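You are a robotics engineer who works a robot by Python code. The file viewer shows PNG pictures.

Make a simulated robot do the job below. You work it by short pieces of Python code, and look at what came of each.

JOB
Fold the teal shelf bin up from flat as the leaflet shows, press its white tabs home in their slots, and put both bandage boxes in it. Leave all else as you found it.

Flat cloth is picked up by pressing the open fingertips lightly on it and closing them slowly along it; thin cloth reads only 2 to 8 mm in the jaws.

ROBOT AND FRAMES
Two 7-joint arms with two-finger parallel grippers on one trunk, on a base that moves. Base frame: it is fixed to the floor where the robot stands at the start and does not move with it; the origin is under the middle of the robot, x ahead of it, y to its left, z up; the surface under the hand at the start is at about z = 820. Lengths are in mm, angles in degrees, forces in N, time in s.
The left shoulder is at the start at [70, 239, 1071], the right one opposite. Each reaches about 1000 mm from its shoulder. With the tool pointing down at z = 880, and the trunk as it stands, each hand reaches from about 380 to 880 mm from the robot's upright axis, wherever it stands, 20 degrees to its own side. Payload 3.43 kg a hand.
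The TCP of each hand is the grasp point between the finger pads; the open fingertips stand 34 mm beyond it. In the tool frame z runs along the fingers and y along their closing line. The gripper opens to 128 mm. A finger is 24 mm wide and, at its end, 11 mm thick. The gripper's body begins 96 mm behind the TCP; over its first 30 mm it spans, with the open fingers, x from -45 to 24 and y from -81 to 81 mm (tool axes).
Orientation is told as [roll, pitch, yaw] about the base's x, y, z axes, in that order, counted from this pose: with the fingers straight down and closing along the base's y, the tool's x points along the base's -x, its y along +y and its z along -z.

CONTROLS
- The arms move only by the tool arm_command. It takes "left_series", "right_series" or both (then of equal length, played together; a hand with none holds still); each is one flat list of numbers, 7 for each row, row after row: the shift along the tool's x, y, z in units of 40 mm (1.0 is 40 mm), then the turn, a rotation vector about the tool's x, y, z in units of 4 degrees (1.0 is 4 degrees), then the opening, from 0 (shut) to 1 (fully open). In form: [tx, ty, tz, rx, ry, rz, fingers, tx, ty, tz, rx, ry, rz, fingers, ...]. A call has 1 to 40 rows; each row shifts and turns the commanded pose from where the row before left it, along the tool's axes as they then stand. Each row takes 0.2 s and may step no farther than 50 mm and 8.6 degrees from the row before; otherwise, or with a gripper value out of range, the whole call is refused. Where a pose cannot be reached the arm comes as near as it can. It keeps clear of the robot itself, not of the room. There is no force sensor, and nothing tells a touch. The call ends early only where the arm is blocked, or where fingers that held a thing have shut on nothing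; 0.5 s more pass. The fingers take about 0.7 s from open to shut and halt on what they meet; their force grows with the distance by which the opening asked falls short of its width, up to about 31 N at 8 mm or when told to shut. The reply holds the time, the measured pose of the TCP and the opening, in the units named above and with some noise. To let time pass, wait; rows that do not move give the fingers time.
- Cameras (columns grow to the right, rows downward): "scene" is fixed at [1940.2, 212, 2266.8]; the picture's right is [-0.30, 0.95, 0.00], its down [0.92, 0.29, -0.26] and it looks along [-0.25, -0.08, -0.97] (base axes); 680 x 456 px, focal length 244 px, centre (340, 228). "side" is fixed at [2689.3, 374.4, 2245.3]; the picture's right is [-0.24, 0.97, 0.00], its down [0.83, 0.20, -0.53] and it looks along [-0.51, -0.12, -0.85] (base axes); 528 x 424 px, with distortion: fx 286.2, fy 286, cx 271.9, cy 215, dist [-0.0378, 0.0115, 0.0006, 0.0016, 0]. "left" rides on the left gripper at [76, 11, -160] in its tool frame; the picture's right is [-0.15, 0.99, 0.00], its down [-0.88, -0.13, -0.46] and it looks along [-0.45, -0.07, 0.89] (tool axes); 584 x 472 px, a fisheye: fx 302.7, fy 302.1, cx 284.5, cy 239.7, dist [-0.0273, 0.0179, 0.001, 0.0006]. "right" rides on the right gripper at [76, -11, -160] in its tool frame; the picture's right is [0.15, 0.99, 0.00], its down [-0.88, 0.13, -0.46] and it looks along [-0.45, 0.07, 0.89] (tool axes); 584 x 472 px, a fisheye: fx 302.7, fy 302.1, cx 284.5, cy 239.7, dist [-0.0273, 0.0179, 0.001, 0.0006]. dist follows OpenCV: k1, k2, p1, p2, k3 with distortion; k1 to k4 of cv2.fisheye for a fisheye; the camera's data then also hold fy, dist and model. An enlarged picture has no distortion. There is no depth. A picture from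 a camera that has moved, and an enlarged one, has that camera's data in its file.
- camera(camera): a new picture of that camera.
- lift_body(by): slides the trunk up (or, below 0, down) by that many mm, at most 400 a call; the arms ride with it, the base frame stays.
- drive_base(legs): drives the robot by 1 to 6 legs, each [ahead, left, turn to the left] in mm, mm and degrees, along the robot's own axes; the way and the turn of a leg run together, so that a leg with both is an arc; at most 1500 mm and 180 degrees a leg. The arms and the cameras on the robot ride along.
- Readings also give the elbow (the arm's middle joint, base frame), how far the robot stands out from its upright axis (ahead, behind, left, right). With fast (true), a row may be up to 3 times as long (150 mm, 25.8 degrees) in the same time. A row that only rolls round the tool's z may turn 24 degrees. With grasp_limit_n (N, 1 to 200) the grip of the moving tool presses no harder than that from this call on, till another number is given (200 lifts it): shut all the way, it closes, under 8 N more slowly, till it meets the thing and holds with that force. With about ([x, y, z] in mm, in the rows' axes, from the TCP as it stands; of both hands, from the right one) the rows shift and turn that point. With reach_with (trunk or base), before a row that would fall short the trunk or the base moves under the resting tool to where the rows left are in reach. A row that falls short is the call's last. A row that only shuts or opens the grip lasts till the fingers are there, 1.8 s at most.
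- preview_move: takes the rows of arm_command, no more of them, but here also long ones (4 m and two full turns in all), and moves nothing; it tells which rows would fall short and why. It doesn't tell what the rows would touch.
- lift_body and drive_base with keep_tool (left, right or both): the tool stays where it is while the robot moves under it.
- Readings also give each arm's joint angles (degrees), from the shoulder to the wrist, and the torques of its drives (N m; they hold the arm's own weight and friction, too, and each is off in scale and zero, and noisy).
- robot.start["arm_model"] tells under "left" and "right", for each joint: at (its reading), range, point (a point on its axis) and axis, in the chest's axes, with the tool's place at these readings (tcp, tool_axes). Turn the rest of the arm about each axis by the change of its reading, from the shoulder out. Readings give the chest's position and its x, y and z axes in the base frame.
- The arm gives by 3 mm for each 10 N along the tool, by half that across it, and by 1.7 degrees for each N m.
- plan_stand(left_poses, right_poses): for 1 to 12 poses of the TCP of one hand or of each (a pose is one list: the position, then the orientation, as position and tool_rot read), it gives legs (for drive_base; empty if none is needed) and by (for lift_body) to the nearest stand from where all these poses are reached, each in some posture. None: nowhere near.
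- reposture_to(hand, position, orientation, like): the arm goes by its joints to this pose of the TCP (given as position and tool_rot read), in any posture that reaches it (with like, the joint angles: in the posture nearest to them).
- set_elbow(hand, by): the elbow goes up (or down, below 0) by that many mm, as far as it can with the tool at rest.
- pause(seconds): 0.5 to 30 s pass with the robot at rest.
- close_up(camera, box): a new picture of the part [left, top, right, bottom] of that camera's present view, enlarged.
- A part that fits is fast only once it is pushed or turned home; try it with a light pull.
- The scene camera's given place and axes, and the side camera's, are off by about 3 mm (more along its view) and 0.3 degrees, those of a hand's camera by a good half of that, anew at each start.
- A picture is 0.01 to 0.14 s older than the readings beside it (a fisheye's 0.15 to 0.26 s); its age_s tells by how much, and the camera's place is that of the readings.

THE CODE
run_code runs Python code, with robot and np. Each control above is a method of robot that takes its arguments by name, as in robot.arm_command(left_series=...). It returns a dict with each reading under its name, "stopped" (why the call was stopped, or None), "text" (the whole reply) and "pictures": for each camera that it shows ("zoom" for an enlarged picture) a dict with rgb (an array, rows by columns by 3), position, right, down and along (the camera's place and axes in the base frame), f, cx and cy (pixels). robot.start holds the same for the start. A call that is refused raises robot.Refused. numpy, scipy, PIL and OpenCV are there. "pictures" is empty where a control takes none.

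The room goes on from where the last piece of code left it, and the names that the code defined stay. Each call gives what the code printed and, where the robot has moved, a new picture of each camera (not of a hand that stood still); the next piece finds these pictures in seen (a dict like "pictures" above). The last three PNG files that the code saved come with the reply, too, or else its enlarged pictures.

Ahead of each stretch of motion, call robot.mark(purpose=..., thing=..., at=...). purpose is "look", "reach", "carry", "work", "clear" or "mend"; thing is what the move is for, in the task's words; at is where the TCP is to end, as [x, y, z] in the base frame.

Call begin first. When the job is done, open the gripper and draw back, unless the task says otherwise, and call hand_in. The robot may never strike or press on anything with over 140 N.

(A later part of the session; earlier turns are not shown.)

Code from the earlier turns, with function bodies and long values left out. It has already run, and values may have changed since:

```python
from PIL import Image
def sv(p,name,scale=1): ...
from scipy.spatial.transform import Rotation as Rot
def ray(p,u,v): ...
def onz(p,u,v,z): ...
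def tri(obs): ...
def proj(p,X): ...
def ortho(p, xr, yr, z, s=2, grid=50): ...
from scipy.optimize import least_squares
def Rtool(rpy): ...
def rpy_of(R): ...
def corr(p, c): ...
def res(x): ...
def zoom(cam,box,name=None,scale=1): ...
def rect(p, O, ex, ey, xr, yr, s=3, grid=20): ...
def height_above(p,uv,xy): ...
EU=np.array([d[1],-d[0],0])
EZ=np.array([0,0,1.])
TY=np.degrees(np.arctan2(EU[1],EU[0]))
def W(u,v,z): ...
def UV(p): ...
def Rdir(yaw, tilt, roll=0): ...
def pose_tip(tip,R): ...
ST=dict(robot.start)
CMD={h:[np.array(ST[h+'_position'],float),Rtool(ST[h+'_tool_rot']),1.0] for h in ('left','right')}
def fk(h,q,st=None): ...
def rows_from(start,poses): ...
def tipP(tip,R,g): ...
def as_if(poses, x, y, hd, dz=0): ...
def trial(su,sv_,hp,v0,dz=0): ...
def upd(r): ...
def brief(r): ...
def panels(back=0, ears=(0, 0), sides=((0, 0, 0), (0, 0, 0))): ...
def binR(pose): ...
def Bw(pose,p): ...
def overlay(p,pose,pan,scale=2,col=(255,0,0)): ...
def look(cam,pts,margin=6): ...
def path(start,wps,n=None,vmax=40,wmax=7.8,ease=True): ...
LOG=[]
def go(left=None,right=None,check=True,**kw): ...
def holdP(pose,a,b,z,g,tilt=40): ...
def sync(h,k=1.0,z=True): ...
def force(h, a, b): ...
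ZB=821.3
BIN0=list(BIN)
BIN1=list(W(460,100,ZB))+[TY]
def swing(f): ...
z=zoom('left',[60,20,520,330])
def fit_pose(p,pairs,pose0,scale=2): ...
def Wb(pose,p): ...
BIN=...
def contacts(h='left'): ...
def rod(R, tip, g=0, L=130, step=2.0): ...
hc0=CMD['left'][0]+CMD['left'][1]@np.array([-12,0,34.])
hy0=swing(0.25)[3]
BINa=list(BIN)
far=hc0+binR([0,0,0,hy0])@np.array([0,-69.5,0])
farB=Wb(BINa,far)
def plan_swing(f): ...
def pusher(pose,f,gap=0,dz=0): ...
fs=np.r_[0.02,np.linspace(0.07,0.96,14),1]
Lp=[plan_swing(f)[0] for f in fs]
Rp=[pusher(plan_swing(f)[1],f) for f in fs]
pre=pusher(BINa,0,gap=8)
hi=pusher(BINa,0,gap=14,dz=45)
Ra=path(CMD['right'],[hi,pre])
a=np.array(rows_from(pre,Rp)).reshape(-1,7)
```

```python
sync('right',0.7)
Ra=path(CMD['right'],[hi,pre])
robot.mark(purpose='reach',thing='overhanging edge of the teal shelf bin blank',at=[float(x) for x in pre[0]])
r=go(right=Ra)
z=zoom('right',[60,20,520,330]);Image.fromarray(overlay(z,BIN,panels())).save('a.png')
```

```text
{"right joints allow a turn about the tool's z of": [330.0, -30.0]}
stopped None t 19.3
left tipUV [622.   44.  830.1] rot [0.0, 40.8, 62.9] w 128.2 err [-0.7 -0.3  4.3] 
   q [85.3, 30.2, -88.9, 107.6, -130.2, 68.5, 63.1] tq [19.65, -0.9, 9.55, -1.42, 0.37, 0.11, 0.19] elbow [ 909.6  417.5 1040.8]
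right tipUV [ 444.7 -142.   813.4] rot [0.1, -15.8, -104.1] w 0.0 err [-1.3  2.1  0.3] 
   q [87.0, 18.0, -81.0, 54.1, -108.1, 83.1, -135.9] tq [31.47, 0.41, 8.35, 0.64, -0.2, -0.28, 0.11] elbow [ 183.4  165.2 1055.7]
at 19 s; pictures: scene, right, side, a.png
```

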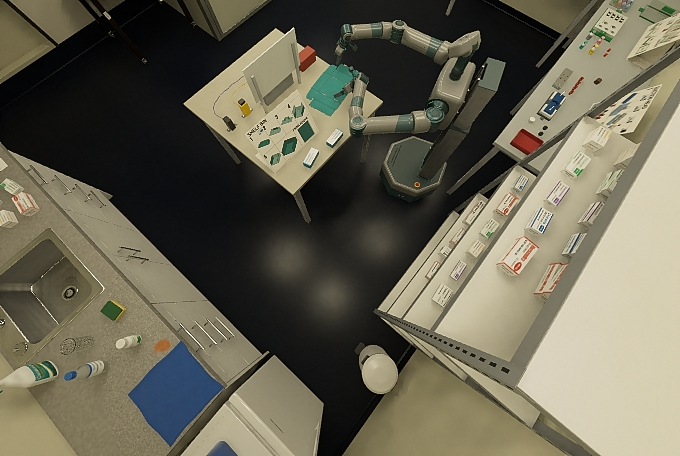

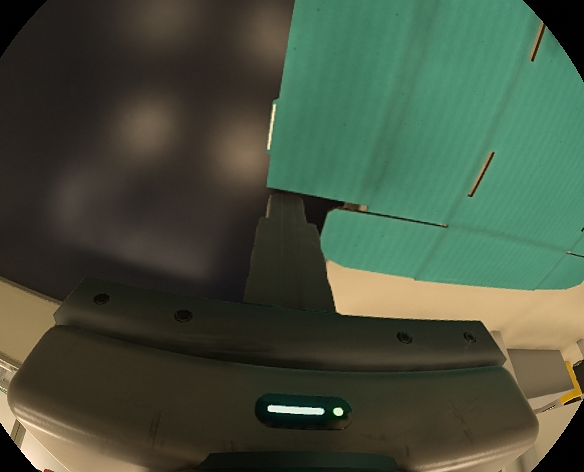

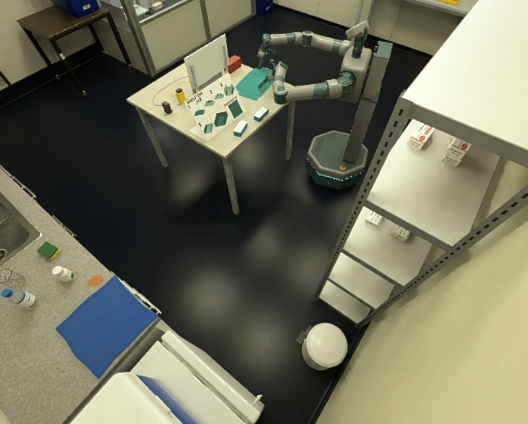

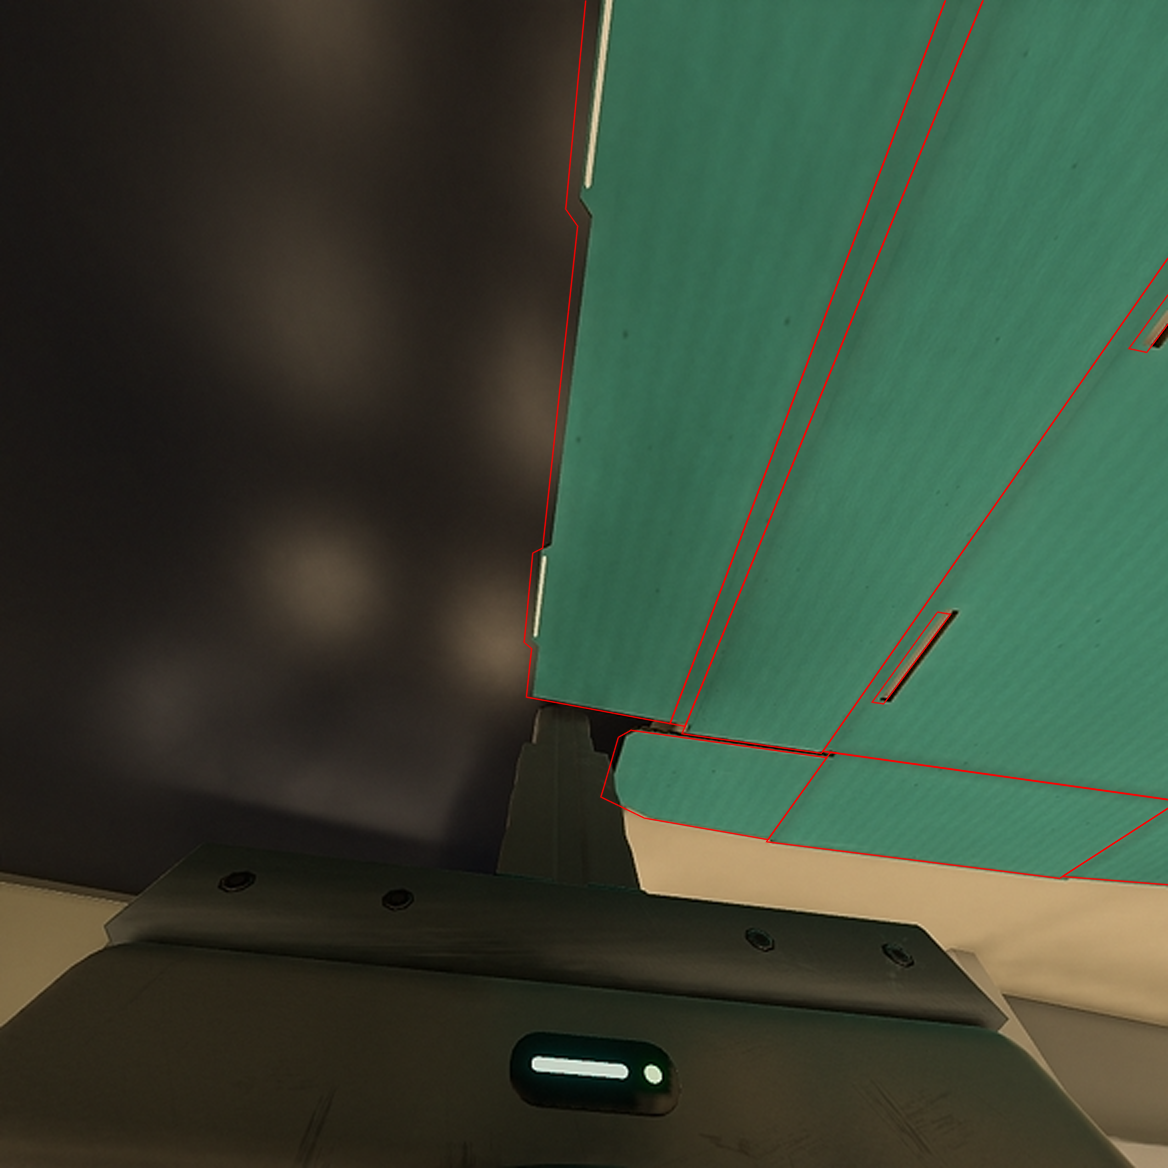

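```python
sync('right',0.8)
def pusher(pose,f,gap=0,dz=0):
    R=Rdir(pose[3],-16+f*26,180)
    return [Bw(pose,[6.6-gap,199,dz])-R@np.array([12,0,34-12.]),R,0]
Lp=[plan_swing(f)[0] for f in fs];Rp=[pusher(plan_swing(f)[1],f) for f in fs]
robot.mark(purpose='work',thing='teal shelf bin blank (swing its back edge over the table edge)',at=[float(x) for x in Rp[-1][0]])
r=go(left=[CMD['left']]+Lp[:8],right=[pusher(BINa,0)]+Rp[:8])
z=zoom('left',[40,10,550,330]);Image.fromarray(overlay(z,plan_swing(fs[7])[1],panels())).save('a.png')
```

```text
{"left joints allow a turn about the tool's z of": [170.0, -170.0], "right joints allow a turn about the tool's z of": [220.0, -120.0]}
stopped None t 21.8
left tipUV [603.5  71.  830.8] rot [-0.1, 40.9, 21.1] w 128.1 err [-0.2  1.3  5.1] 
   q [85.7, 37.2, -88.9, 99.5, -93.1, 48.1, -1.1] tq [18.55, -3.04, 9.83, -2.66, -0.06, 0.2, 0.62] elbow [ 946.6  456.1 1044. ]
right tipUV [370.  117.2 811.3] rot [0.1, -4.2, -158.0] w 0.0 err [0.9 1.3 1.2] 
   q [84.1, 36.1, -79.8, 107.8, -96.0, 100.5, -47.3] tq [23.32, -0.34, 10.42, 0.72, 0.59, -0.32, 0.1] elbow [  52.1  179.  1038. ]
at 22 s; pictures: scene, right, left, side, a.png
```

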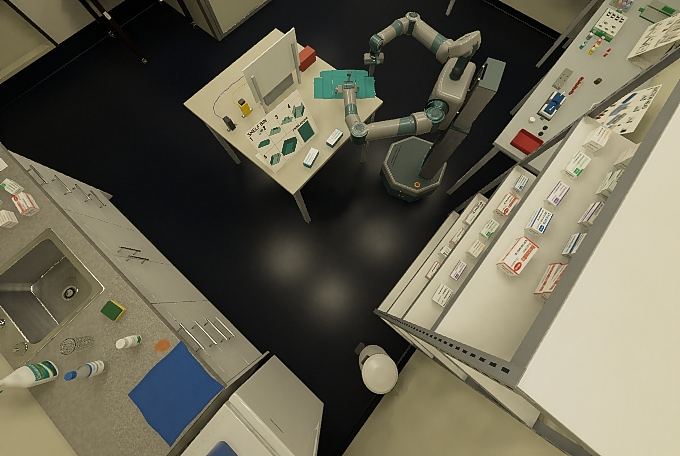

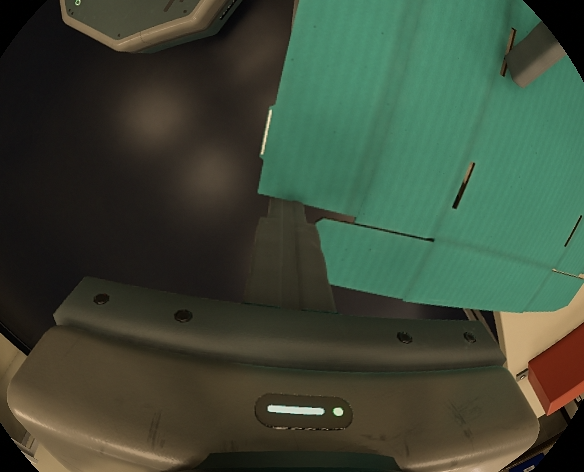

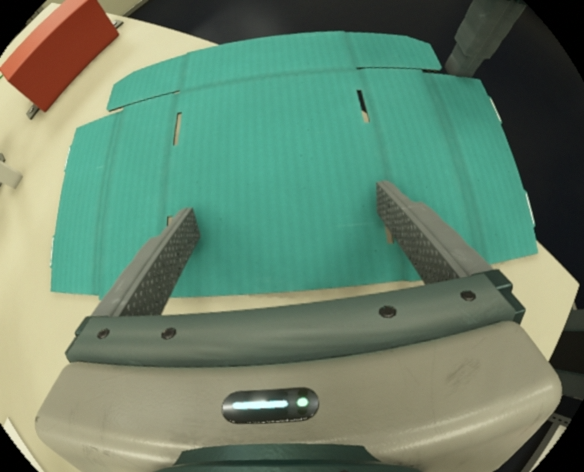

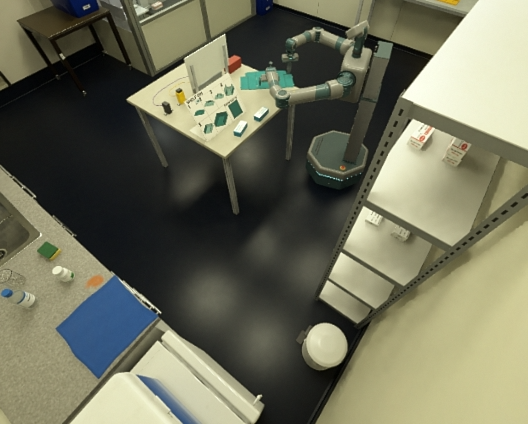

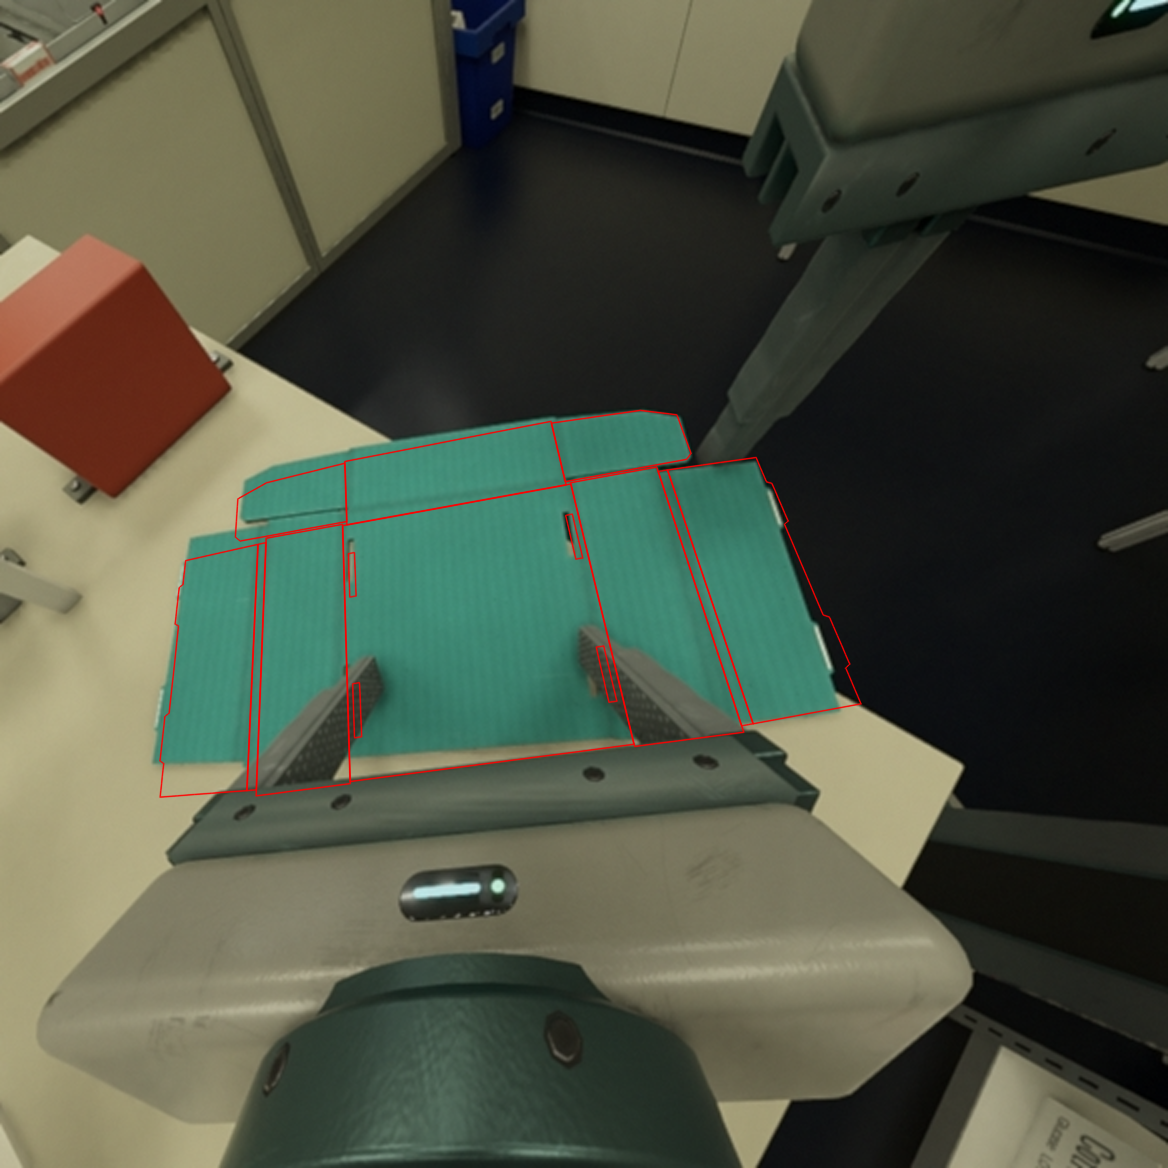

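```python
BIN=fit_pose(z,[((7.3,219.3,1.4),(755,459)),((189,219.3,1.4),(839,709)),((7.3,-219.3,1.4),(191,537)),((189,-219.3,1.4),(153,762)),((-61.3,86.4,1.4),(553,416)),((-61.3,-86.4,1.4),(351,447))],BIN)
print(np.array(BIN),UV(BIN[:3]),[Wb(BIN,c) for c in contacts()])
def carry(P,pa,pb):
    Rz=binR(pb)@binR(pa).T
    return [Bw(pb,Wb(pa,P[0])),Rz@P[1],P[2]]
def between(pa,pb,f,piv=(150,0,0)):
    c=(1-f)*Bw(pa,piv)+f*Bw(pb,piv);y=(1-f)*pa[3]+f*pb[3]
    return list(c-binR([0,0,0,y])@np.array(piv,float))+[y]
BIN1=list(W(462,100,ZB))+[TY]
ff=[0.06,0.19,0.33,0.47,0.61,0.75,0.88,0.96,1]
Lp=[carry(CMD['left'],BIN,between(BIN,BIN1,f)) for f in ff]
pl=plan_swing(fs[7])[1]
Rp=[carry(pusher(pl,fs[7]+f*(1-fs[7])),BIN,between(BIN,BIN1,f)) for f in ff]
P=Rp[-1];q=rod(P[1],P[0]+34*P[1][:,2]);print('finger max u below the table top',(q[q[:,2]<822]@EU).max())
r=go(left=Lp,right=Rp)
z=zoom('left',[40,10,550,330]);Image.fromarray(overlay(z,BIN1,panels())).save('a.png')
z2=look('scene',Bw(BIN1,[[-70,-230,0],[200,-230,0],[200,230,0],[-70,230,0]]));Image.fromarray(overlay(z2,BIN1,panels())).save('b.png')
```

```text
fit rms px 1.68
[ 455.7 -222.3  821.3   18.7] [506.2 -28.3 821.3] [array([150.7, -59.3,   1.7]), array([144.7,  79.7,   1.6])]
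finger max u below the table top 471.0989508311688
{"left joints allow a turn about the tool's z of": [110.0, -270.0], "right joints allow a turn about the tool's z of": [150.0, -190.0]}
stopped None t 24.1
left tipUV [601.2 107.2 830.6] rot [0.0, 40.3, -20.0] w 127.9 err [ 1.3 -1.6  4.9] 
   q [81.3, 31.2, -79.8, 79.6, -64.0, 72.5, -61.0] tq [20.97, -1.84, 8.16, -0.6, -0.28, 0.53, 0.21] elbow [ 918.   428.3 1018.4]
right tipUV [461.6 297.6 808.3] rot [0.3, 9.9, 160.6] w 0.0 err [ 2.9 -0.8  0.9] 
   q [78.2, 27.6, -75.7, 130.8, -97.0, 94.6, 24.5] tq [21.53, -0.39, 9.68, 0.14, -0.32, -1.0, 0.11] elbow [110.4 172.3 996.8]
at 24 s; pictures: scene, right, left, side, a.png, b.png
```

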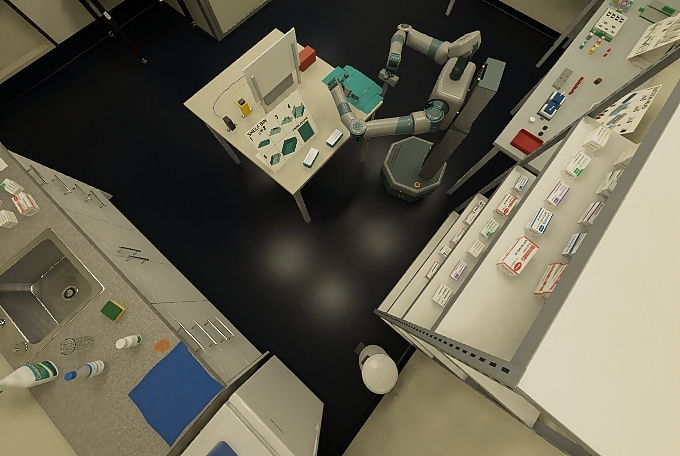

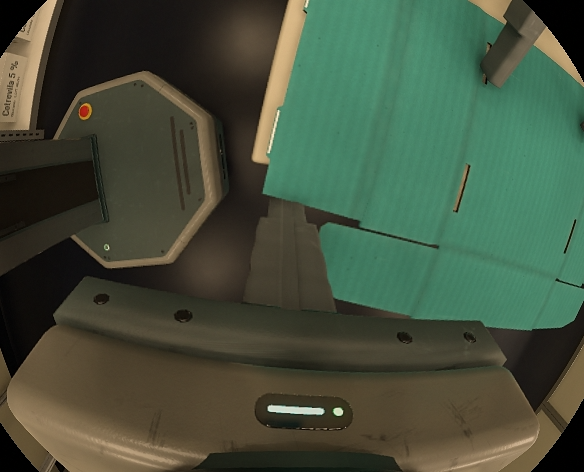

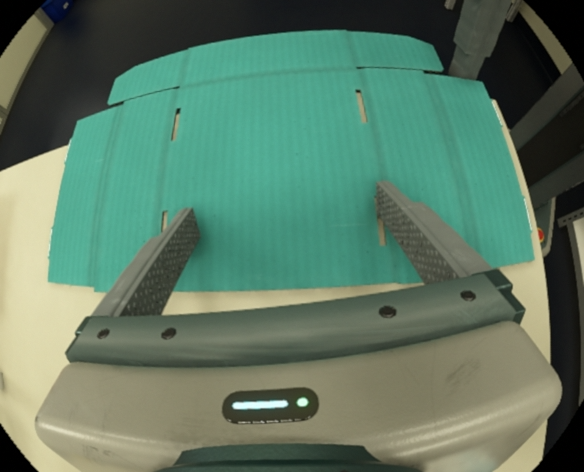

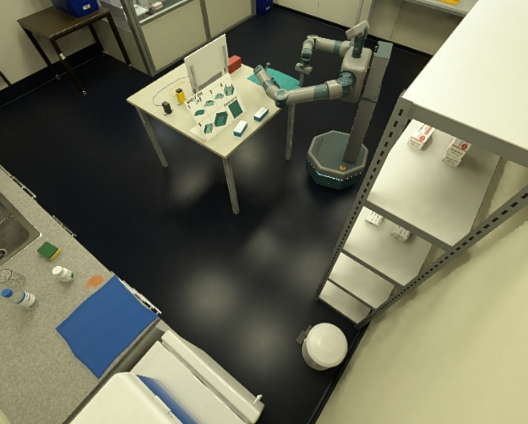

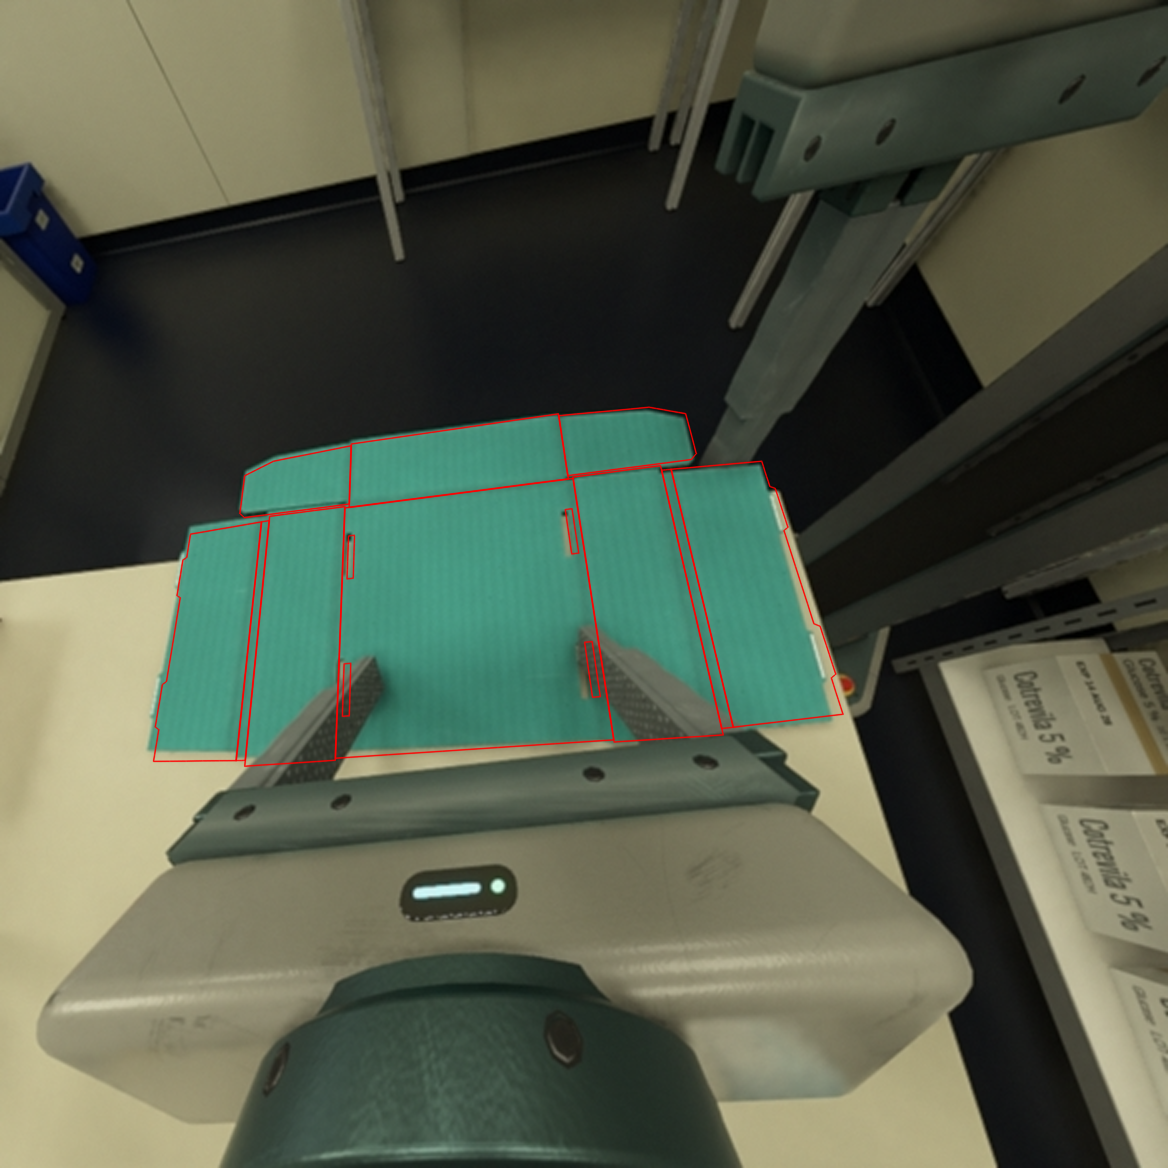

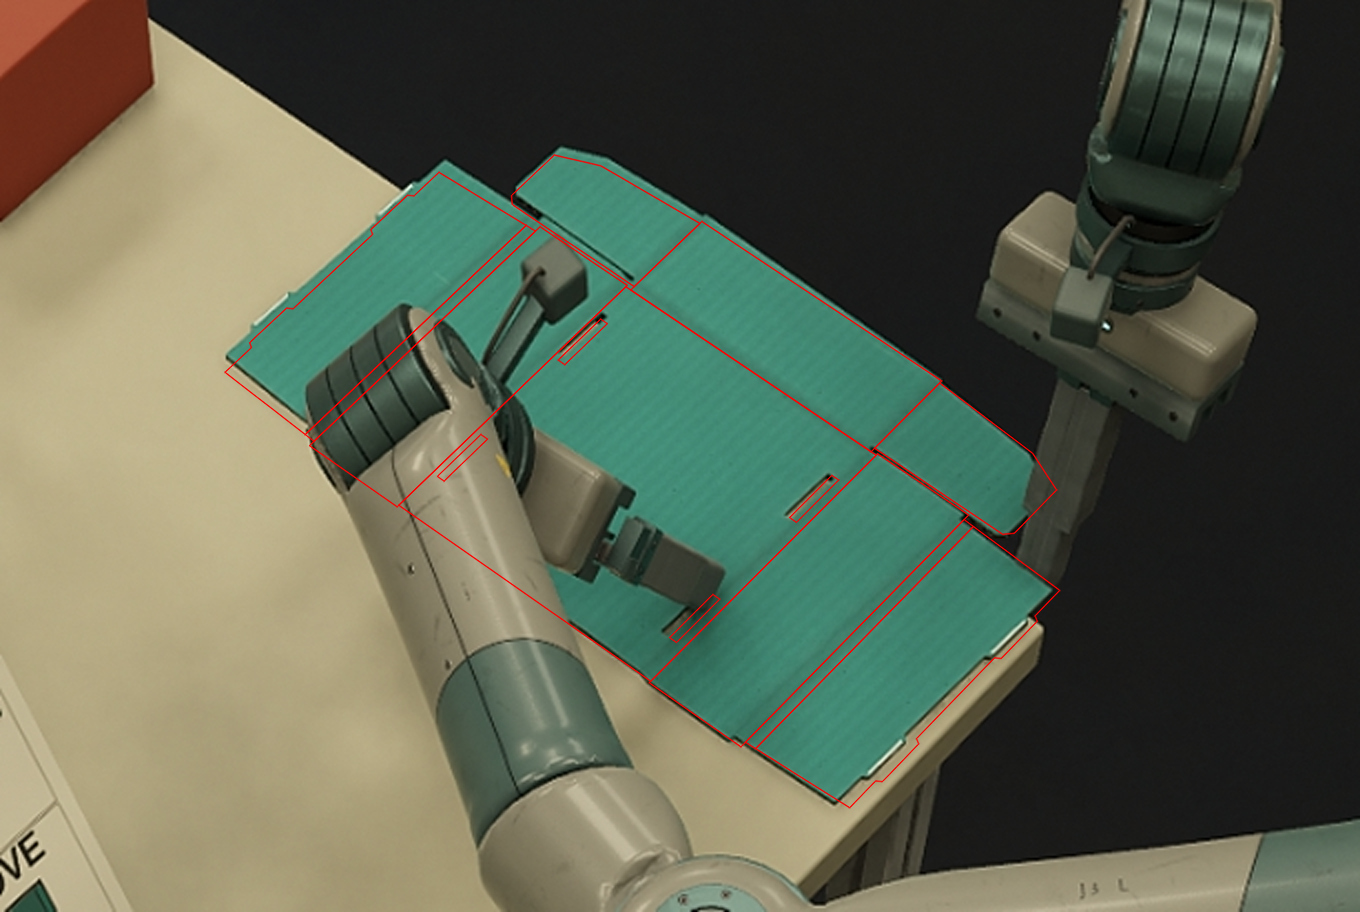

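```python
Ba=fit_pose(z,[((7.3,219.3,1.4),(760,462)),((189,219.3,1.4),(830,719)),((7.3,-219.3,1.4),(190,526)),((189,-219.3,1.4),(148,749)),((-61.3,86.4,1.4),(557,413)),((-61.3,-86.4,1.4),(352,440))],BIN1)
Bb=fit_pose(z2,[((7.3,219.3,1.4),(1051,589)),((189,219.3,1.4),(835,800)),((7.3,-219.3,1.4),(445,160)),((189,-219.3,1.4),(227,355)),((-61.3,86.4,1.4),(941,380)),((-61.3,-86.4,1.4),(706,213))],BIN1)
print(UV(Ba[:3]),Ba[3],UV(Bb[:3]),Bb[3])
BIN=list((np.array(Ba)+np.array(Bb))/2)
print([Wb(BIN,c) for c in contacts()])
sync('right',0.7)
def workP(q,tilt=45,yaw=0,pt=(12,0,34),g=0,roll=180):
    R=Rdir(BIN[3]+yaw,tilt,roll)
    return [Bw(BIN,q)-R@np.array(pt,float),R,g]
def backP(th,b=20,tilt=45,r=45):
    t=np.radians(th);up=np.array([-np.cos(t),0,np.sin(t)]);out=-np.array([np.sin(t),0,np.cos(t)]);o=np.array([1.2,b,0])
    if th>=90-tilt: q=o+r*up+1.4*out
    else: q=o+62.5*up+1.4*out+(62.5-r)*np.array([np.sin(np.radians(tilt)),0,-np.cos(np.radians(tilt))])
    return workP(q,tilt)
def poly_dist(pts,poly):
    n=np.cross(poly[1]-poly[0],poly[-1]-poly[0]);n/=np.linalg.norm(n);e1=(poly[1]-poly[0])/np.linalg.norm(poly[1]-poly[0]);e2=np.cross(n,e1)
    M=np.array([e1,e2,n]);P2=(poly-poly[0])@M.T;Q=(pts-poly[0])@M.T
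    d=np.full(len(Q),1e9);inside=np.zeros(len(Q),bool)
    for i in range(len(P2)):
        a,b=P2[i,:2],P2[(i+1)%len(P2),:2];t=np.clip((Q[:,:2]-a)@(b-a)/((b-a)@(b-a)),0,1)
        d=np.minimum(d,np.linalg.norm(Q[:,:2]-a-t[:,None]*(b-a),axis=1))
        if abs(a[1]-b[1])>1e-9: inside^=((a[1]>Q[:,1])!=(b[1]>Q[:,1]))&(Q[:,0]<(b[0]-a[0])*(Q[:,1]-a[1])/(b[1]-a[1])+a[0])
    d[inside]=0
    return np.hypot(d,Q[:,2]).min()-1.4
def clear(P,pan,top=2):
    q=Wb(BIN,rod(P[1],P[0]+34*P[1][:,2],P[2]))
    ds=sorted((round(float(poly_dist(q,v)),1),k) for k,v in pan.items() if 'slot' not in k)
    return ds[:top]
under=backP(0);under[0]=under[0]-6*EZ
Ra=path(CMD['right'],[workP([-55,200,-14],22),workP([-68,130,-18],35),under])
for P in Ra: print(Wb(BIN,P[0]+P[1]@np.array([12,0,34.])),clear(P,panels()))
Rf=[backP(t) for t in (6,18,32,45)]
print(robot.preview_move(right_series=rows_from(CMD['right'],Ra+Rf+[backP(110)]))['text'])
```

```text
fit rms px 1.15
fit rms px 0.68
[459.1  97.8 821.3] -24.225899695137425 [459.6  97.6 821.3] -24.31338346617255
[array([155.9, -55.5,   1.5]), array([145.5,  83. ,   1.5])]
[-16.2 207.  -12. ] [(15.3, 'ear1'), (22.5, 'inner1')]
[-51.2 201.9 -13.7] [(16.1, 'ear1'), (57.3, 'inner1')]
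[-67.2 170.9 -16.2] [(18.4, 'ear1'), (68.3, 'outer1')]
[-67.8 124.9 -18.1] [(17.4, 'ear1'), (31.5, 'back')]
[-64.6  83.9 -19.3] [(13.6, 'back'), (15.0, 'ear1')]
[-56.2  41.4 -20.1] [(8.7, 'back'), (33.2, 'ear1')]
[-48.9  20.  -19.8] [(3.9, 'back'), (52.5, 'base')]
every row is in reach
at 24 s; pictures: scene, side
```

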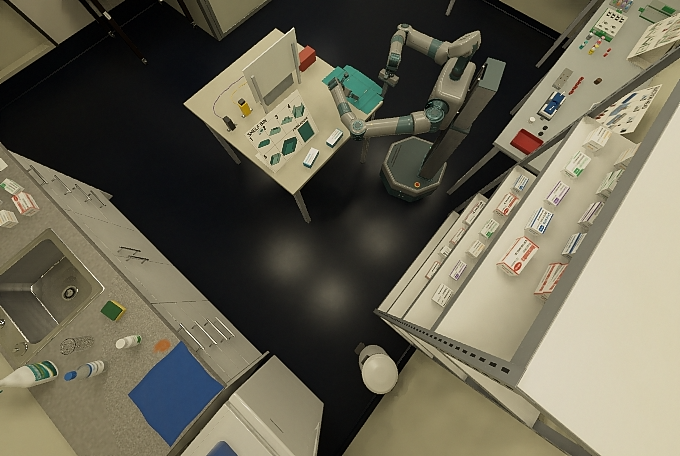

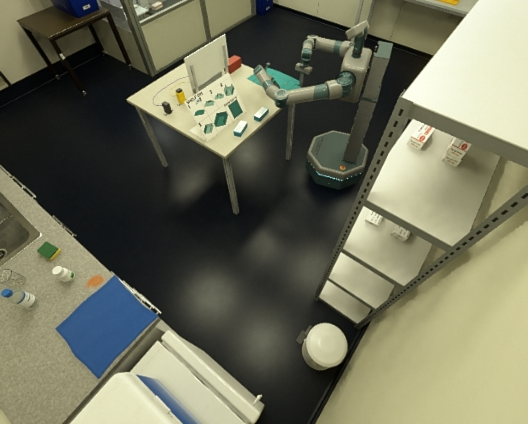

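```python
Lh=[CMD['left'][0]-4*EZ,CMD['left'][1],1]
robot.mark(purpose='reach',thing='back wall of the teal shelf bin',at=[float(x) for x in under[0]])
r=go(left=path(CMD['left'],[Lh],n=4),right=Ra)
sync('right',0.7)
robot.mark(purpose='work',thing='back wall of the teal shelf bin (fold it up)',at=[float(x) for x in backP(110)[0]])
r=go(right=Rf)
print(force('right',LOG[-2],LOG[-1]),force('left',LOG[-3],LOG[-2]),force('left',LOG[-2],LOG[-1]))
def views(pan,r=True):
    global zL,zS,zR
    zL=zoom('left',[70,0,520,310]);Image.fromarray(overlay(zL,BIN,pan)).save('a.png')
    zS=look('scene',Bw(BIN,[[-70,-200,60],[200,-200,0],[200,200,0],[-70,200,60]]));Image.fromarray(overlay(zS,BIN,pan)).save('b.png')
    if r: zR=zoom('right',[90,20,500,320]);Image.fromarray(overlay(zR,BIN,pan)).save('c.png')
views(panels(45))
```

```text
{"left joints allow a turn about the tool's z of": [110.0, -270.0], "right joints allow a turn about the tool's z of": [190.0, -150.0]}
stopped None t 26.8
left tipUV [601.3 107.1 830.1] rot [-0.5, 40.5, -20.2] w 128.0 err [ 1.3 -1.6  8.4] 
   q [81.1, 31.3, -79.6, 79.3, -63.8, 72.5, -61.5] tq [17.04, -2.01, 5.48, -1.67, -1.73, 0.27, 0.3] elbow [ 917.1  428.6 1016.1]
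right tipUV [402.6 118.5 790.4] rot [0.4, 44.6, 156.0] w 0.0 err [ 0.2 -0.6 -2.6] 
   q [59.8, 55.7, -63.6, 114.2, -90.0, 54.8, -21.8] tq [19.76, 4.75, 10.14, 1.33, 0.16, -1.02, 0.04] elbow [-93.9 264.  948.9]
{"right joints allow a turn about the tool's z of": [190.0, -150.0]}
stopped None t 28.1
left tipUV [601.2 107.2 830.4] rot [-0.3, 40.6, -20.2] w 128.0 err [ 1.3 -1.5  8.7] 
   q [81.2, 31.3, -79.6, 79.4, -63.9, 72.5, -61.5] tq [16.32, -2.41, 6.34, -1.88, -1.73, 0.24, 0.23] elbow [ 917.9  428.8 1017.2]
right tipUV [417.6 119.2 842. ] rot [-0.1, 45.0, 155.5] w 0.0 err [-2.2  0.5 -1.7] 
   q [64.7, 54.0, -61.8, 115.1, -88.0, 59.2, -17.2] tq [21.99, 2.8, 12.63, 1.6, 0.41, -2.28, 0.09] elbow [-77.6 251.1 968.3]
[-2.7  0.5 -4.1] [0.6 3.6 7.6] [-0.   0.2 -0.4]
at 28 s; pictures: scene, right, side, a.png, b.png, c.png
```

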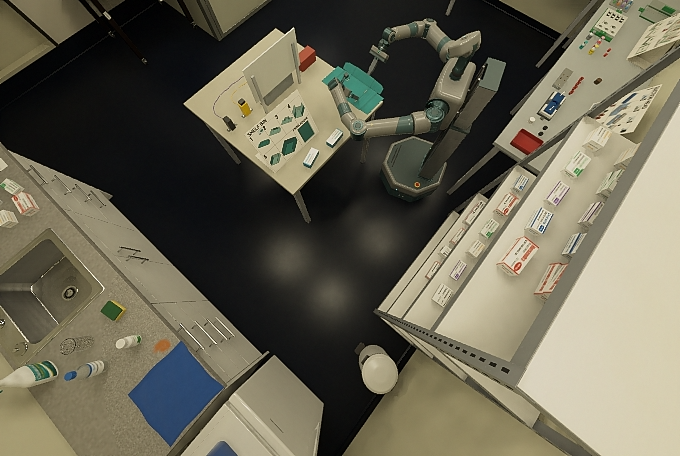

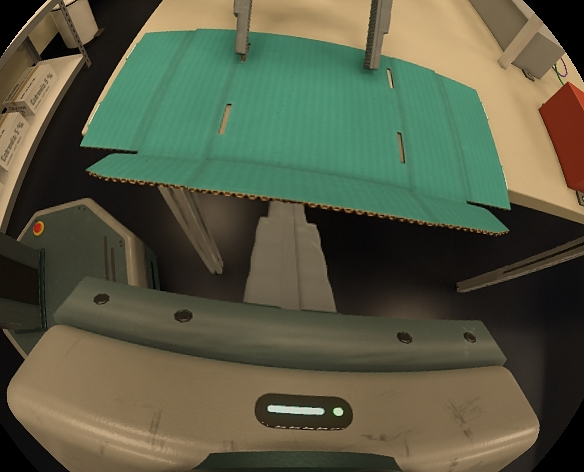

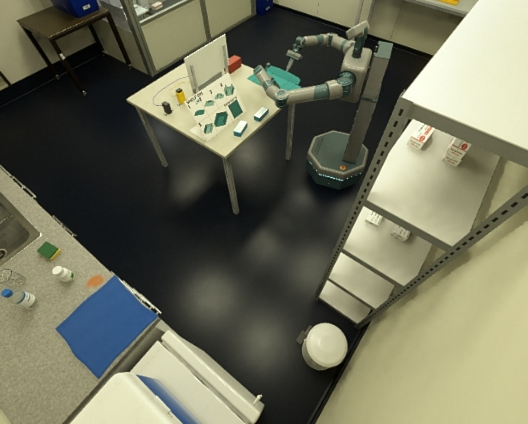

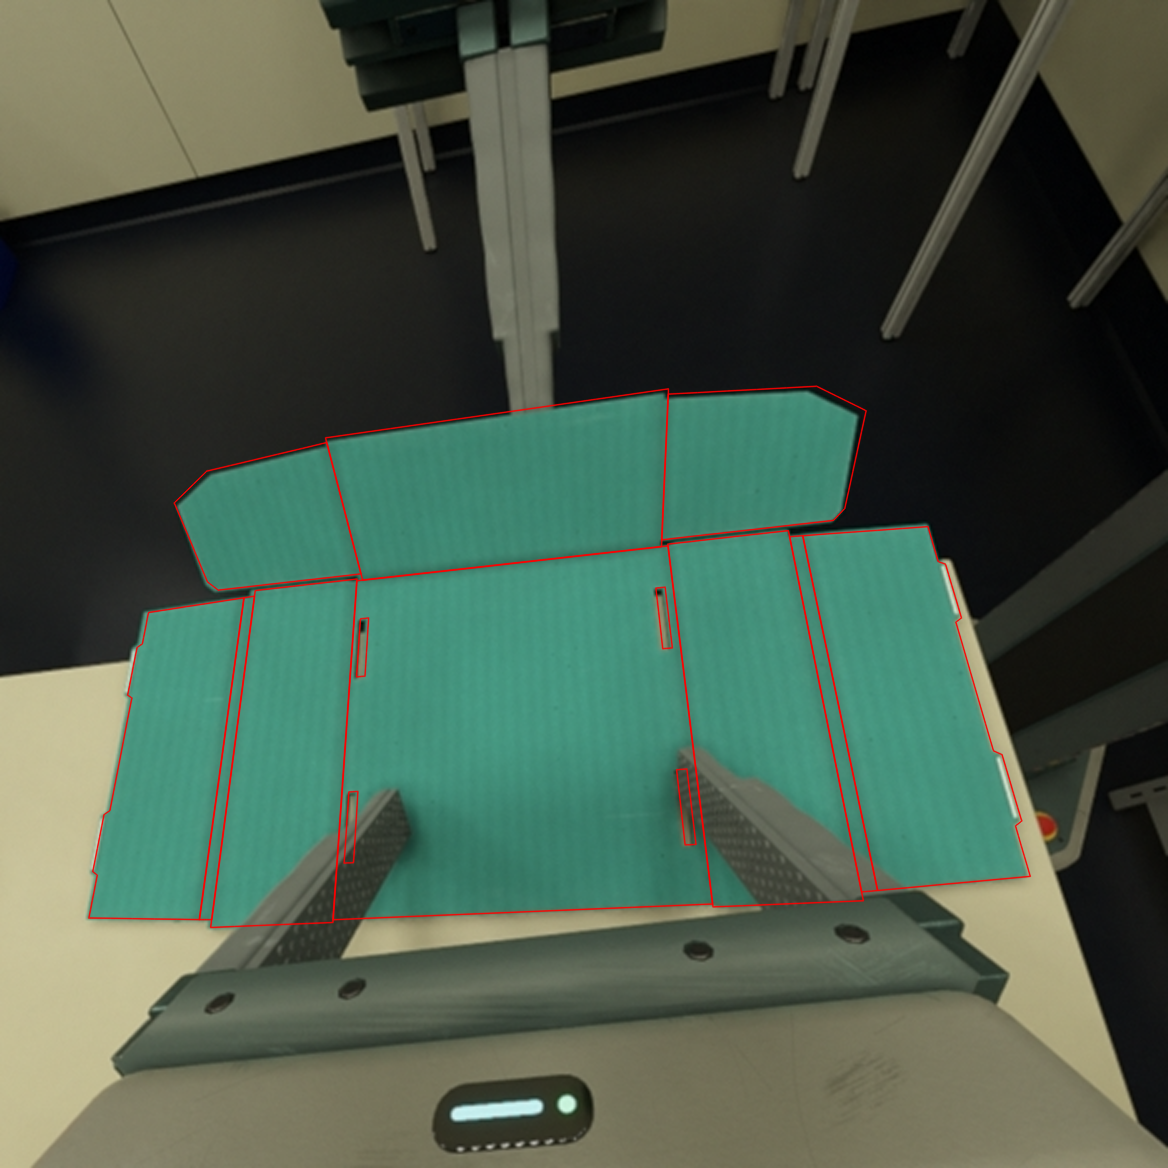

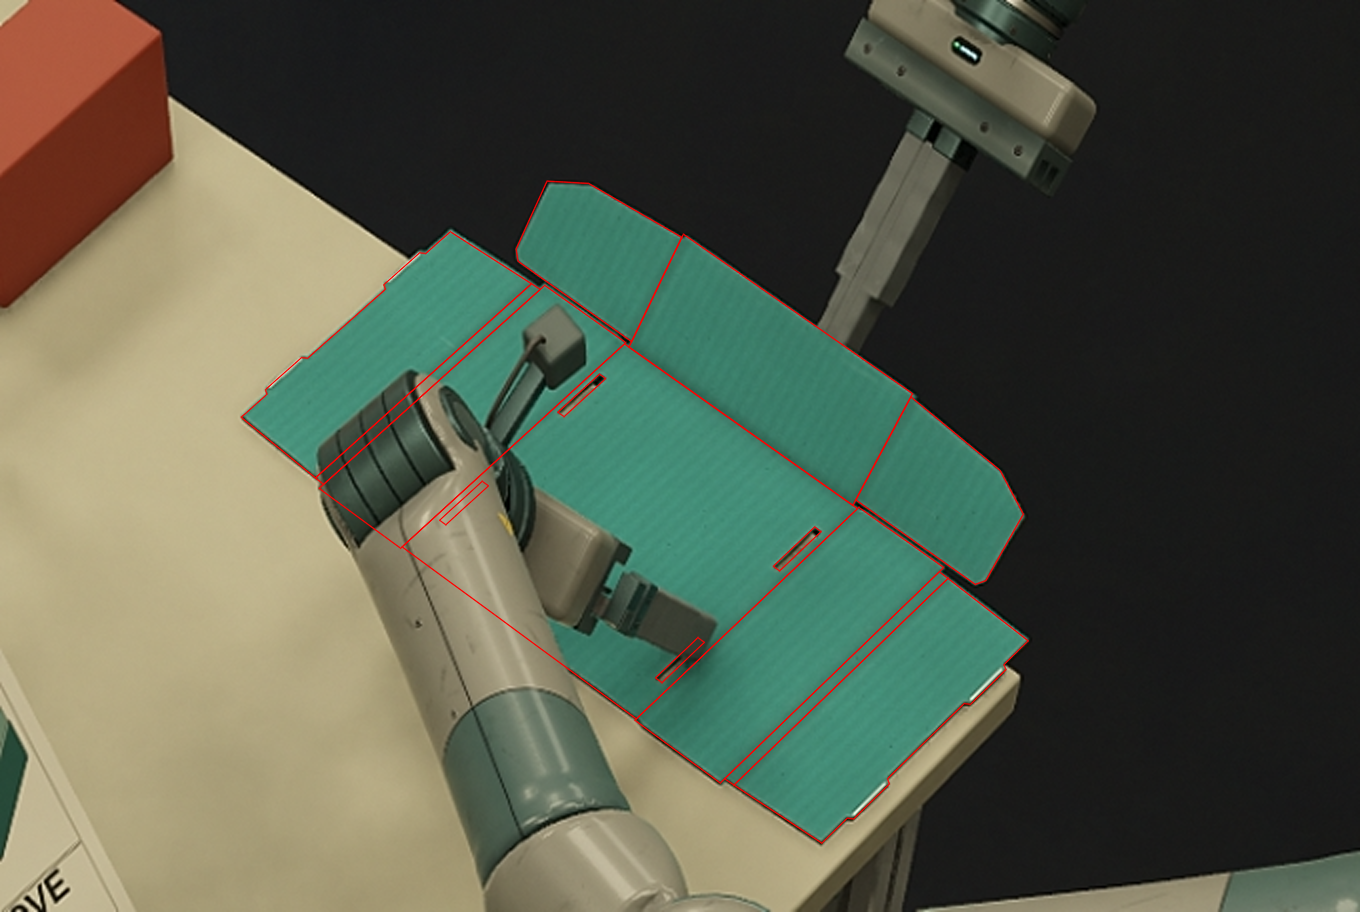

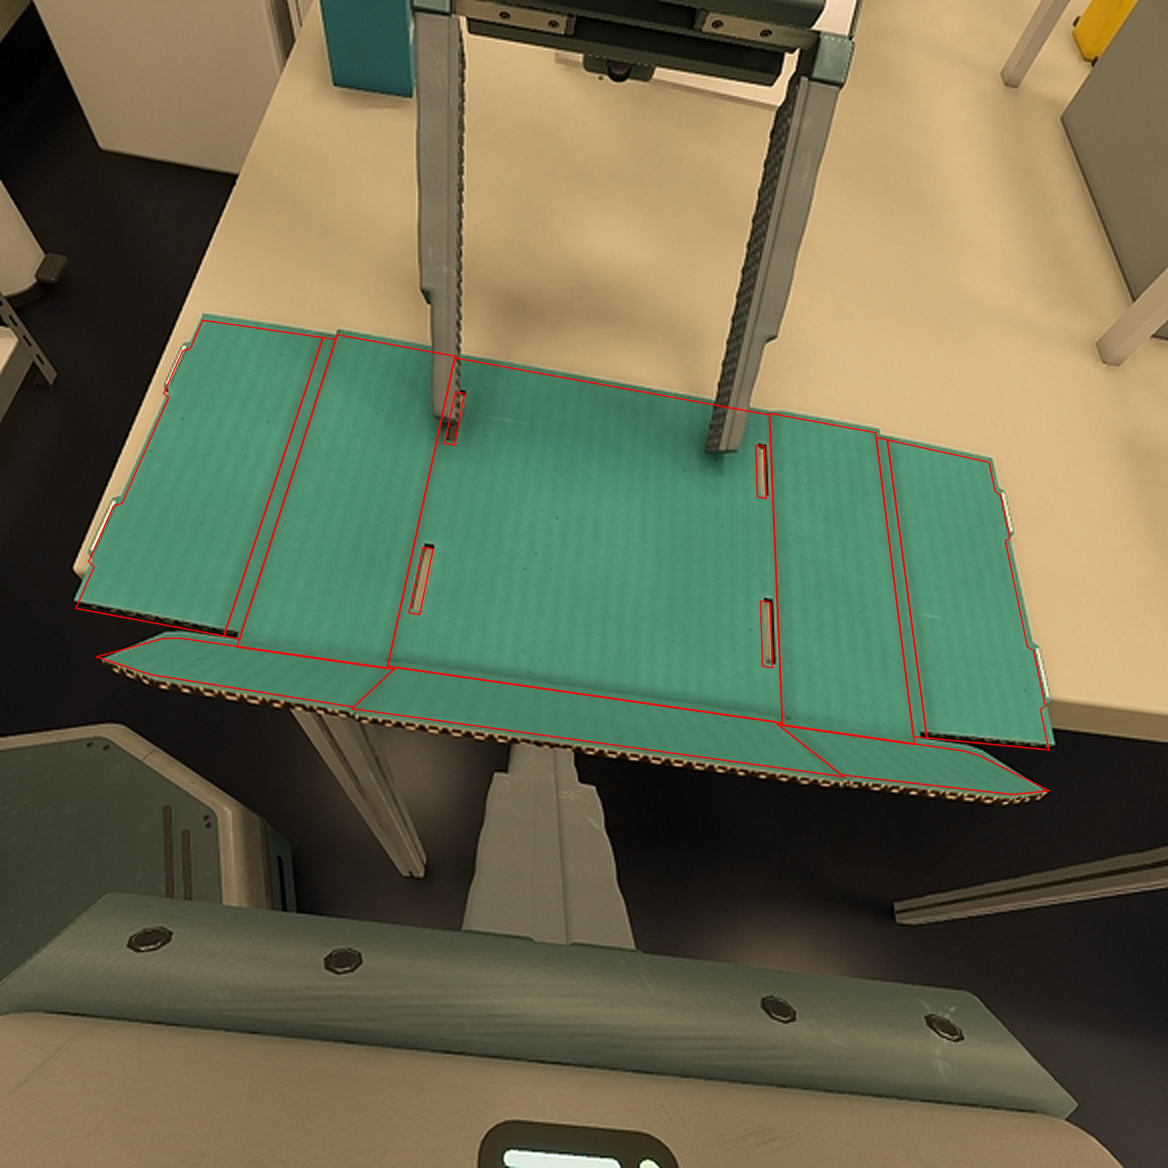

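```python
r=go(right=[backP(t) for t in (54,70,86,100,111,116)])
print(force('right',LOG[-3],LOG[-1]))
views(panels(114))
```

```text
{"right joints allow a turn about the tool's z of": [180.0, -160.0]}
stopped None t 29.7
left tipUV [601.3 107.2 830.1] rot [-0.4, 40.5, -20.3] w 128.0 err [ 1.3 -1.5  8.4] 
   q [81.1, 31.3, -79.6, 79.3, -63.9, 72.5, -61.5] tq [17.17, -2.25, 5.36, -1.58, -1.58, 0.33, 0.2] elbow [ 917.9  428.8 1017.2]
right tipUV [469.3 116.7 855.7] rot [0.0, 45.1, 155.6] w 0.0 err [-1.7 -0.7  1.8] 
   q [68.3, 47.3, -63.8, 113.1, -91.5, 60.2, -11.6] tq [21.49, 1.14, 10.72, 1.1, 0.11, -2.14, 0.02] elbow [-37.1 223.8 969.5]
[-5.9  1.3 -0.1]
at 30 s; pictures: scene, right, side, a.png, b.png, c.png
```

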